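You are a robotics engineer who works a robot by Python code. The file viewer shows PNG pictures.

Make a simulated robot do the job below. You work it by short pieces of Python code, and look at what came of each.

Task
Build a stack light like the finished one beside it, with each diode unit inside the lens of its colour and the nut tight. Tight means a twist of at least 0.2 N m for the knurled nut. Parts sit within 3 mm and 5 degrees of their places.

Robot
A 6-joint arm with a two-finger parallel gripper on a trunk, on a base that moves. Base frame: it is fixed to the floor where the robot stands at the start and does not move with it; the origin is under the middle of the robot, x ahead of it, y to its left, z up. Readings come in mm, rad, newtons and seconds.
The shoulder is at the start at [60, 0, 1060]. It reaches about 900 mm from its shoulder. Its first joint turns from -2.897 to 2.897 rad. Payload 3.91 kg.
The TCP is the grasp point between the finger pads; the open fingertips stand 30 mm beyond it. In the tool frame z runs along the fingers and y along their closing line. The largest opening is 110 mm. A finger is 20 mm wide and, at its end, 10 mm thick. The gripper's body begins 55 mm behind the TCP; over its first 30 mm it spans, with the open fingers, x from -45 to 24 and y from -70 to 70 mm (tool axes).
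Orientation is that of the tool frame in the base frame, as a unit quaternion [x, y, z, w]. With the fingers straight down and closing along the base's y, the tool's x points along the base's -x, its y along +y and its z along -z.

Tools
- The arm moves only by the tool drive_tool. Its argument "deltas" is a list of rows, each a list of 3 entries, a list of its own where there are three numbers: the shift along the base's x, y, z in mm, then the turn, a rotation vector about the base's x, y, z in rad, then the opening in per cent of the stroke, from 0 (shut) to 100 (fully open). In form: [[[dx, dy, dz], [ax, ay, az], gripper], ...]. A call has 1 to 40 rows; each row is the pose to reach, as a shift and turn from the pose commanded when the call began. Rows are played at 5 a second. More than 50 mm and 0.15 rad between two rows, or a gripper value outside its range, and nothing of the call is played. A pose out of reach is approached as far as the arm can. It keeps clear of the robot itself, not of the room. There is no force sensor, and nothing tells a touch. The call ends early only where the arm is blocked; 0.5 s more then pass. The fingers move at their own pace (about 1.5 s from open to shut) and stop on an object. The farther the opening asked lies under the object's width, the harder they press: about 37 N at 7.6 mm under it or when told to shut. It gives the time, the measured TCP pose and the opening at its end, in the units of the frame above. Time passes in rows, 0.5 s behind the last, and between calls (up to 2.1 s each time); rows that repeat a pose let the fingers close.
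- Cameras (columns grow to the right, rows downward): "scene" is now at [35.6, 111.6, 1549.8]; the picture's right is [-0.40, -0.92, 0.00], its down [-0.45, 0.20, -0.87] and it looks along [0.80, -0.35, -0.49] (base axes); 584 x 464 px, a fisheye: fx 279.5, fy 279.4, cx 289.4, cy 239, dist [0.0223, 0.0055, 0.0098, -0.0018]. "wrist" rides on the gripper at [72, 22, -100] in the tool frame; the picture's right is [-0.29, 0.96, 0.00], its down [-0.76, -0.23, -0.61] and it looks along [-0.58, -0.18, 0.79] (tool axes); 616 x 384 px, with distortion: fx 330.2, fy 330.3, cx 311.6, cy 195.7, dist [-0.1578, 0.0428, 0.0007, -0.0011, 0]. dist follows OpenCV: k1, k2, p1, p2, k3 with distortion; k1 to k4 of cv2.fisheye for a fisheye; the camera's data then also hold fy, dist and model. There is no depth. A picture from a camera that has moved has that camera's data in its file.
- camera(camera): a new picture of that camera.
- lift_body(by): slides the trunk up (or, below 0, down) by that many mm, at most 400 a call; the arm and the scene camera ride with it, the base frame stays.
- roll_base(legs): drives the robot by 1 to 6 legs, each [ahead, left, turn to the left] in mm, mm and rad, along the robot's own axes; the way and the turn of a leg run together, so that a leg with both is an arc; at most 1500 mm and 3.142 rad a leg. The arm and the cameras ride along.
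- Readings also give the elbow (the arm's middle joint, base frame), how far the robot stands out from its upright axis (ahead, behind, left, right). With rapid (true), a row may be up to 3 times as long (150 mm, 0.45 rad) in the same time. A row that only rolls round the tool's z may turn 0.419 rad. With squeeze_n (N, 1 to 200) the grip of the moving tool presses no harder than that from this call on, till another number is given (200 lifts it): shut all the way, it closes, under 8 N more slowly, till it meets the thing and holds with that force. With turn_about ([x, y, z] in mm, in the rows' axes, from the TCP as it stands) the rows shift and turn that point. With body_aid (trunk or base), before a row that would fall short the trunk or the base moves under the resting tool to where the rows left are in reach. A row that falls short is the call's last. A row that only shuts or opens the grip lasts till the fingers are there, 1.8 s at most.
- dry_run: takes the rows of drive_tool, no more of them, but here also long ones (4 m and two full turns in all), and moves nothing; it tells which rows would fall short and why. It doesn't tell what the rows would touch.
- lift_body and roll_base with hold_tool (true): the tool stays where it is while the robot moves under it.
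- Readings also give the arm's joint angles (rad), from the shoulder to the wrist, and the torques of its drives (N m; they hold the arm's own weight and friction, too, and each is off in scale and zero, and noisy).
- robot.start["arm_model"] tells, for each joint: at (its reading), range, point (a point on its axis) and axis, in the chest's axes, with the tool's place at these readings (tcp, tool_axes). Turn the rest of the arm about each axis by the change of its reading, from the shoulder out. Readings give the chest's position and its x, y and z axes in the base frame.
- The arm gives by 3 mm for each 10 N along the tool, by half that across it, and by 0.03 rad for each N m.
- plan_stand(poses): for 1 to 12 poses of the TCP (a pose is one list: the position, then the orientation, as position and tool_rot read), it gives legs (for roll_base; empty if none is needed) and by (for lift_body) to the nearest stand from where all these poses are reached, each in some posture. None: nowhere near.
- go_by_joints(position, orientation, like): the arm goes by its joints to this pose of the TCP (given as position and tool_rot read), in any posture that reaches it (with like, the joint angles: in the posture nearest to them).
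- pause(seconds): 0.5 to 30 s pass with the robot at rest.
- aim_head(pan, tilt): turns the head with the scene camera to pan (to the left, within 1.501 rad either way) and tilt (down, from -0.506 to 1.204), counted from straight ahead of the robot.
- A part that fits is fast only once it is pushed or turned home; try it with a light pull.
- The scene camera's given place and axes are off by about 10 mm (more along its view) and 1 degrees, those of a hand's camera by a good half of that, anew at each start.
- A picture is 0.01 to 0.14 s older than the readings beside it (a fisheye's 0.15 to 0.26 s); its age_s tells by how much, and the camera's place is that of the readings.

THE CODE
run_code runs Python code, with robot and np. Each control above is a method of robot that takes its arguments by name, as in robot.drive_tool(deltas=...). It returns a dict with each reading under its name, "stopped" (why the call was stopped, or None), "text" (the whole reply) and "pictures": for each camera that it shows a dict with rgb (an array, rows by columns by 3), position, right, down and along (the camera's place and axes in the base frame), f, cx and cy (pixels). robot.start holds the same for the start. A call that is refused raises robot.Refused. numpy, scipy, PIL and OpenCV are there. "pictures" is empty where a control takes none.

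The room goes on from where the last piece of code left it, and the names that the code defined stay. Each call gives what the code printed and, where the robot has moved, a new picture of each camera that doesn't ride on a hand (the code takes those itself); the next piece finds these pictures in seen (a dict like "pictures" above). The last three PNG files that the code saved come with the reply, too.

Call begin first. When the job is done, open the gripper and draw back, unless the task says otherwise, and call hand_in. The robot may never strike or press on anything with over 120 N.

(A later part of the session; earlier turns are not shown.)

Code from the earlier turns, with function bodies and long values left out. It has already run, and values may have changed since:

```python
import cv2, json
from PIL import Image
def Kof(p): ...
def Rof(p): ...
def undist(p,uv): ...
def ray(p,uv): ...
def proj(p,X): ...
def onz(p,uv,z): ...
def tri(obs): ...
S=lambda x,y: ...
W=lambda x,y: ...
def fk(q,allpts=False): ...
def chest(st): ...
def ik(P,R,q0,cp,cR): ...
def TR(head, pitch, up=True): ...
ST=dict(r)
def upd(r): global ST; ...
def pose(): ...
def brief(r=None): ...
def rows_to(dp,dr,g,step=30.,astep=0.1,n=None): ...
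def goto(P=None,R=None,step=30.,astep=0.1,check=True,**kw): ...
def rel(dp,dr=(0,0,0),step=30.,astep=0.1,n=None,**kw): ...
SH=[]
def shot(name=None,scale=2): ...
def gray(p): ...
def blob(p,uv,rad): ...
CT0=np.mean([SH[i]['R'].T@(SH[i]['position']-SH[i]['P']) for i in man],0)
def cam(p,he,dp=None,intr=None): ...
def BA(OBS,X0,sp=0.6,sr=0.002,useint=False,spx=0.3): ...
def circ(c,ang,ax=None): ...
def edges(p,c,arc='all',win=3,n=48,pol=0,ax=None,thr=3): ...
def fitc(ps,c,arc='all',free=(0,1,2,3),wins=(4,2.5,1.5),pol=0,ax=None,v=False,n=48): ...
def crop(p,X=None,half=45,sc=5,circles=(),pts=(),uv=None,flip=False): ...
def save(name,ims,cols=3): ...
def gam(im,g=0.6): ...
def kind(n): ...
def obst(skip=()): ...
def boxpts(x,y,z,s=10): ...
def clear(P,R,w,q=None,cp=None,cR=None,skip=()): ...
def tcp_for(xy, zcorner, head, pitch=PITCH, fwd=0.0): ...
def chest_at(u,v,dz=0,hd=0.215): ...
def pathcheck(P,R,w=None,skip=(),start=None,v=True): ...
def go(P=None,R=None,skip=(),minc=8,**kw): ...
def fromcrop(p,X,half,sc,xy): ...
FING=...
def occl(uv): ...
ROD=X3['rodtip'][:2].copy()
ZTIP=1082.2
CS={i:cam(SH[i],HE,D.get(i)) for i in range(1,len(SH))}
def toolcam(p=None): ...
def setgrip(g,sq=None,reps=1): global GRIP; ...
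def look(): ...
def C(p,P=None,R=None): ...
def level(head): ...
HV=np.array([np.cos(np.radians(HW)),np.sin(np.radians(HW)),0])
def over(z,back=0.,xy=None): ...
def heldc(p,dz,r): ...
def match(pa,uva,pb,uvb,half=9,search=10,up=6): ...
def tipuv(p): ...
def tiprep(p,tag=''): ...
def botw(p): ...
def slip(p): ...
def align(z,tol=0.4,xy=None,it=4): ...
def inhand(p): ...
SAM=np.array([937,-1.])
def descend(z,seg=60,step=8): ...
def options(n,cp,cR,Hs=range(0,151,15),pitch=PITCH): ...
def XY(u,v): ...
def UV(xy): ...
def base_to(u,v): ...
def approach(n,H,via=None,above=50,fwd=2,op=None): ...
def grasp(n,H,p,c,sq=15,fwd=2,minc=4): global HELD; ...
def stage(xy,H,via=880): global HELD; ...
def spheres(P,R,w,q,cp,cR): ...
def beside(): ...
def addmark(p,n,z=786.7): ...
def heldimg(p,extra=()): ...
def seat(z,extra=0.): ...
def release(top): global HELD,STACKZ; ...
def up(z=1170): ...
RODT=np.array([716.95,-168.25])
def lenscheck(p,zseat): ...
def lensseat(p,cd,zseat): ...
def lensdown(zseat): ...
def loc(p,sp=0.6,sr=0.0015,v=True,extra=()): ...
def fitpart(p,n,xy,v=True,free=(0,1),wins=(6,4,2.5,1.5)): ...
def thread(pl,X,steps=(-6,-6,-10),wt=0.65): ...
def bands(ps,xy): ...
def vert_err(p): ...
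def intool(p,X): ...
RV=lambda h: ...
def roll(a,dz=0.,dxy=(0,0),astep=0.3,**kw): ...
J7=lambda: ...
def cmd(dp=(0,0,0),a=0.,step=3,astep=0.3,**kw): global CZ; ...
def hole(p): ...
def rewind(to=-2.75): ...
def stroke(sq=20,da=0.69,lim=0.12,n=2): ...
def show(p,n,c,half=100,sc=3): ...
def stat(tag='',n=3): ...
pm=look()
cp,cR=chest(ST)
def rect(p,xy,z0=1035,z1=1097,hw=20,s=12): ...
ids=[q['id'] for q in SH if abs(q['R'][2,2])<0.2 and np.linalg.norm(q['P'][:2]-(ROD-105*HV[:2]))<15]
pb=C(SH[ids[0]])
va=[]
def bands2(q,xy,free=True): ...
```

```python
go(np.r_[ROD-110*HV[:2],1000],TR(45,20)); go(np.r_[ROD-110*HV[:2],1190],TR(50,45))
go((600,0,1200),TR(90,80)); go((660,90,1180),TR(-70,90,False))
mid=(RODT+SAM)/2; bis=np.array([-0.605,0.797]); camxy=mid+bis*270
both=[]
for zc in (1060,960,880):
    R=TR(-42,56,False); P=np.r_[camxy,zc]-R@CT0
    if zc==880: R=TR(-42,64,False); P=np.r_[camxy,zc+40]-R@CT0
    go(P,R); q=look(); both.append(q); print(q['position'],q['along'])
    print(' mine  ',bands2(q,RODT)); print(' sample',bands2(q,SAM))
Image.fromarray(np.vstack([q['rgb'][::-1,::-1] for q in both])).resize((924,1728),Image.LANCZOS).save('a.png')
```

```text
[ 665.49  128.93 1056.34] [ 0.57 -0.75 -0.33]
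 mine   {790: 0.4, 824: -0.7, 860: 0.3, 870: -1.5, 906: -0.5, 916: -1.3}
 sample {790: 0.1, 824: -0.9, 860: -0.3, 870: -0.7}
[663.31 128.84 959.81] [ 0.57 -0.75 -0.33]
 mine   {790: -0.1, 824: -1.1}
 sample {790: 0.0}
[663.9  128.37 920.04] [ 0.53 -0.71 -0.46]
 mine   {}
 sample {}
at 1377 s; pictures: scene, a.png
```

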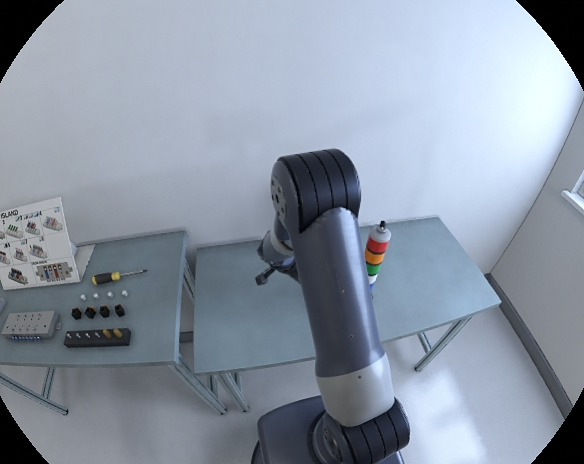

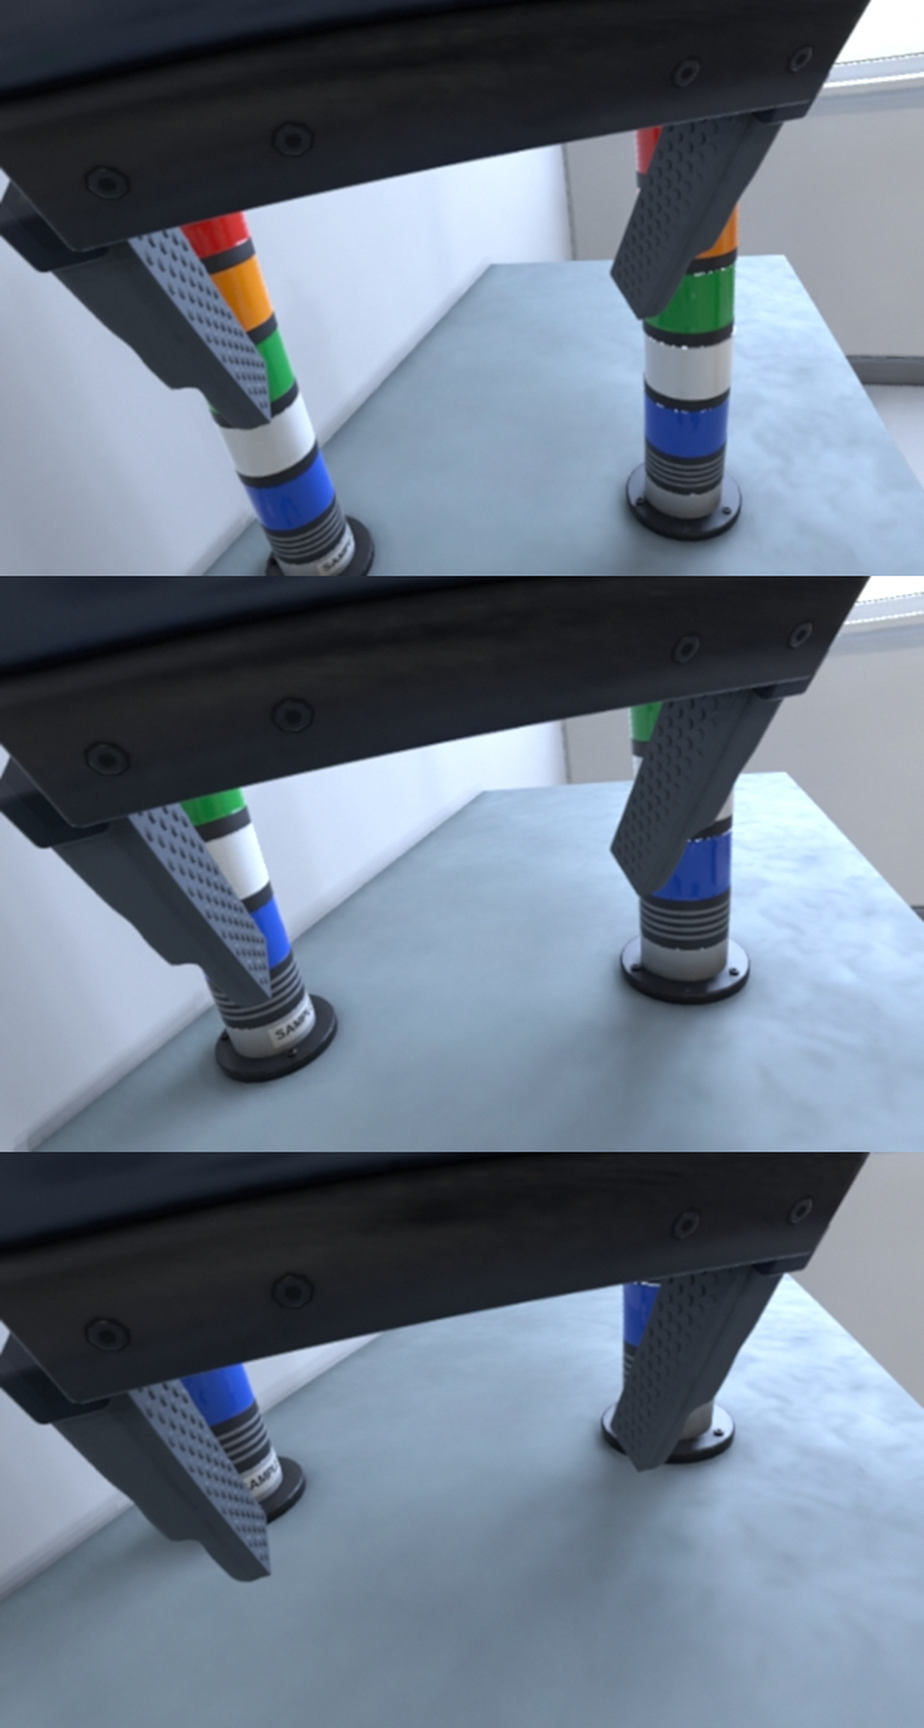

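```python
setgrip(5,20)
tcm=toolcam(SH[-1]); FING0=list(FING)
FC=[cv2.convexHull(proj(tcm,np.array([[x,y,z] for x in(-10,10) for y in(-22,22) for z in(-50,30)])).astype(np.float32)).reshape(-1,2),FING[2]]
FING=FC+[FING[2]]
both=[]
for zc in (940,1030,1120):
    R=TR(-42,50,False); P=np.r_[camxy,zc]-R@CT0
    go(P,R); q=look(); both.append(q); print(q['position'],q['along'])
    a,b=bands2(q,RODT),bands2(q,SAM); print(' mine  ',a); print(' sample',b); print(' diff',{z:round(a[z]-b[z],1) for z in a if z in b})
FING=FING0
Image.fromarray(np.vstack([q['rgb'][::-1,::-1][70:] for q in both[::-1]])).resize((1078,1648),Image.LANCZOS).save('a.png')
```

```text
[661.2  129.46 938.84] [ 0.6  -0.76 -0.24]
 mine   {790: 0.4, 824: -0.3, 860: 0.8, 870: -0.7, 906: 0.2, 916: -0.7}
 sample {790: 0.6, 824: -0.2, 860: 0.3, 870: 0.1, 906: 0.6, 916: 0.4}
 diff {790: -0.2, 824: -0.1, 860: 0.5, 870: -0.8, 906: -0.4, 916: -1.1}
[ 665.23  127.16 1026.6 ] [ 0.6  -0.77 -0.23]
 mine   {790: 0.6, 824: -0.3, 860: 0.6, 870: -1.0, 906: -0.1, 916: -0.9, 952: 0.4, 962: -1.2, 998: -0.2, 1008: -1.3}
 sample {824: -0.3, 860: 0.4, 870: -0.1, 906: 0.6, 916: 0.0, 952: 0.4, 962: 0.3, 998: 0.7, 1008: 0.4}
 diff {824: 0.0, 860: 0.2, 870: -0.9, 906: -0.7, 916: -0.9, 952: 0.0, 962: -1.5, 998: -0.9, 1008: -1.7}
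[ 660.63  131.48 1117.62] [ 0.6  -0.77 -0.23]
 mine   {860: 0.1, 870: -1.9, 906: -0.8, 916: -1.5, 952: 0.1, 962: -2.0, 998: -1.3, 1008: -1.9, 1044: -2.0}
 sample {906: 0.5, 916: -0.1, 952: 0.7, 962: 0.2, 998: 0.9, 1008: 0.4, 1044: 0.6}
 diff {906: -1.3, 916: -1.4, 952: -0.6, 962: -2.2, 998: -2.2, 1008: -2.3, 1044: -2.6}
at 1386 s; pictures: scene, a.png
```

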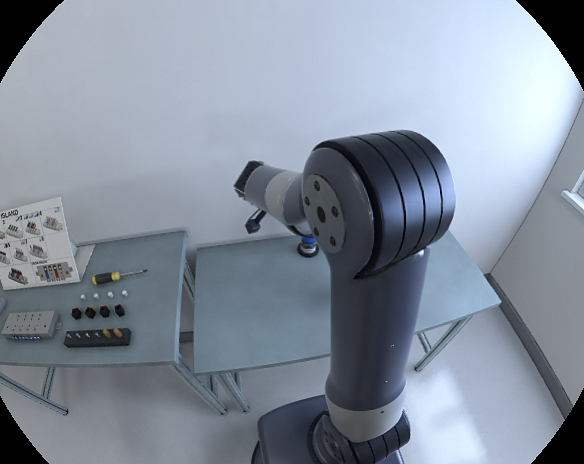

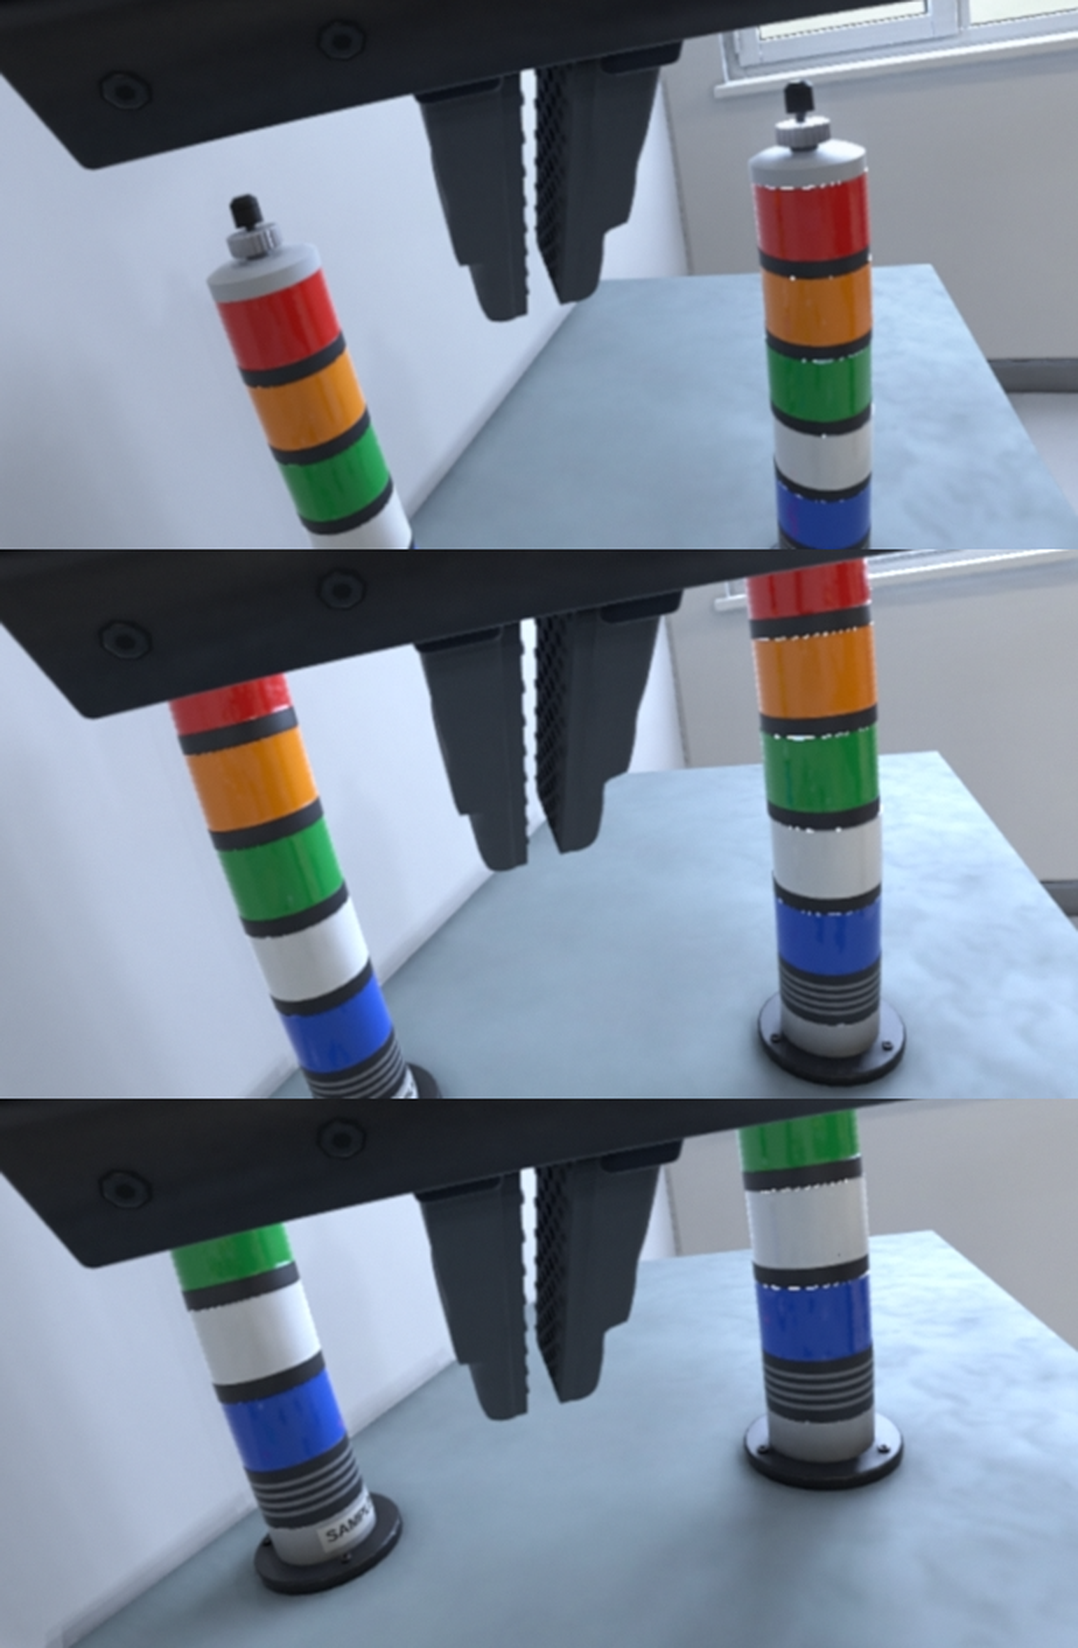

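```python
go((640,100,1220),TR(-30,80,False)); setgrip(100)
go((520,-60,1260),TR(12,90,False)); robot.pause(seconds=3); p=look(); brief()
Image.fromarray(p['rgb'][::-1,::-1]).resize((1232,768),Image.LANCZOS).save('w.png')
```

```text
t 1392.1 pos [520.8, -60.2, 1260.4] q [-0.105, 0.994, 0.002, 0.0] w 110.1 stop None
  J [0.234, -0.11, 0.0, 1.454, 0.003, 1.798, -0.222] tau [0.17, -4.06, -0.17, -6.87, -0.05, 0.01, 0.09] base [195.0, -73.8, 0.225] chest [198.6, -71.7, 1059.4]
at 1396 s; pictures: scene, w.png
```

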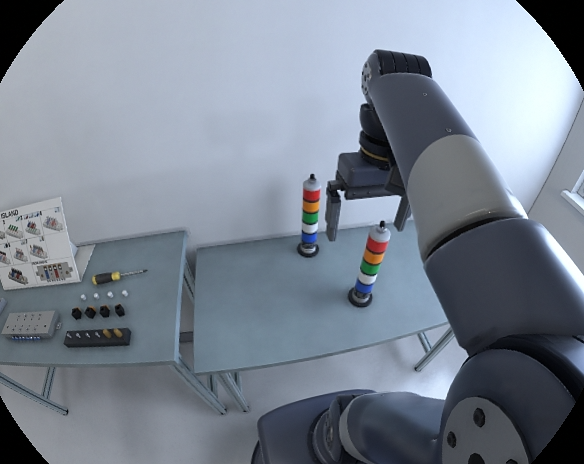

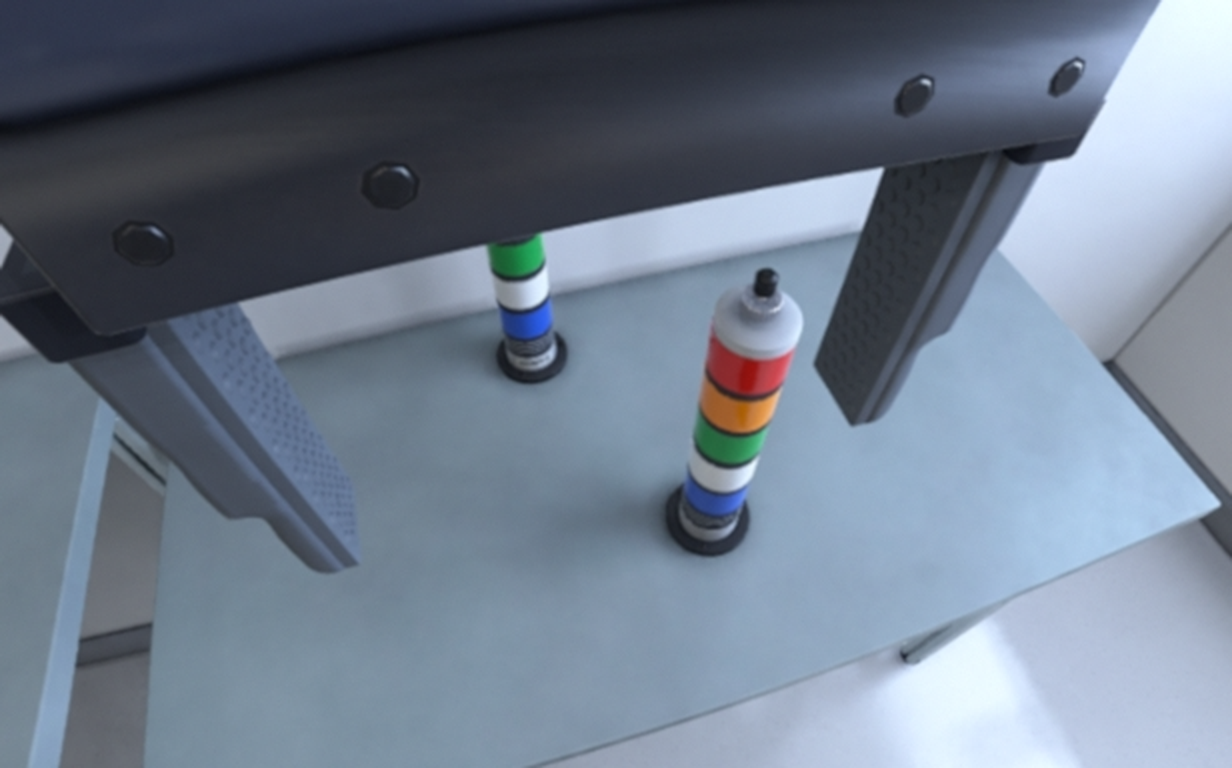

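Request:
hand_in()

```text
Handed in.
```

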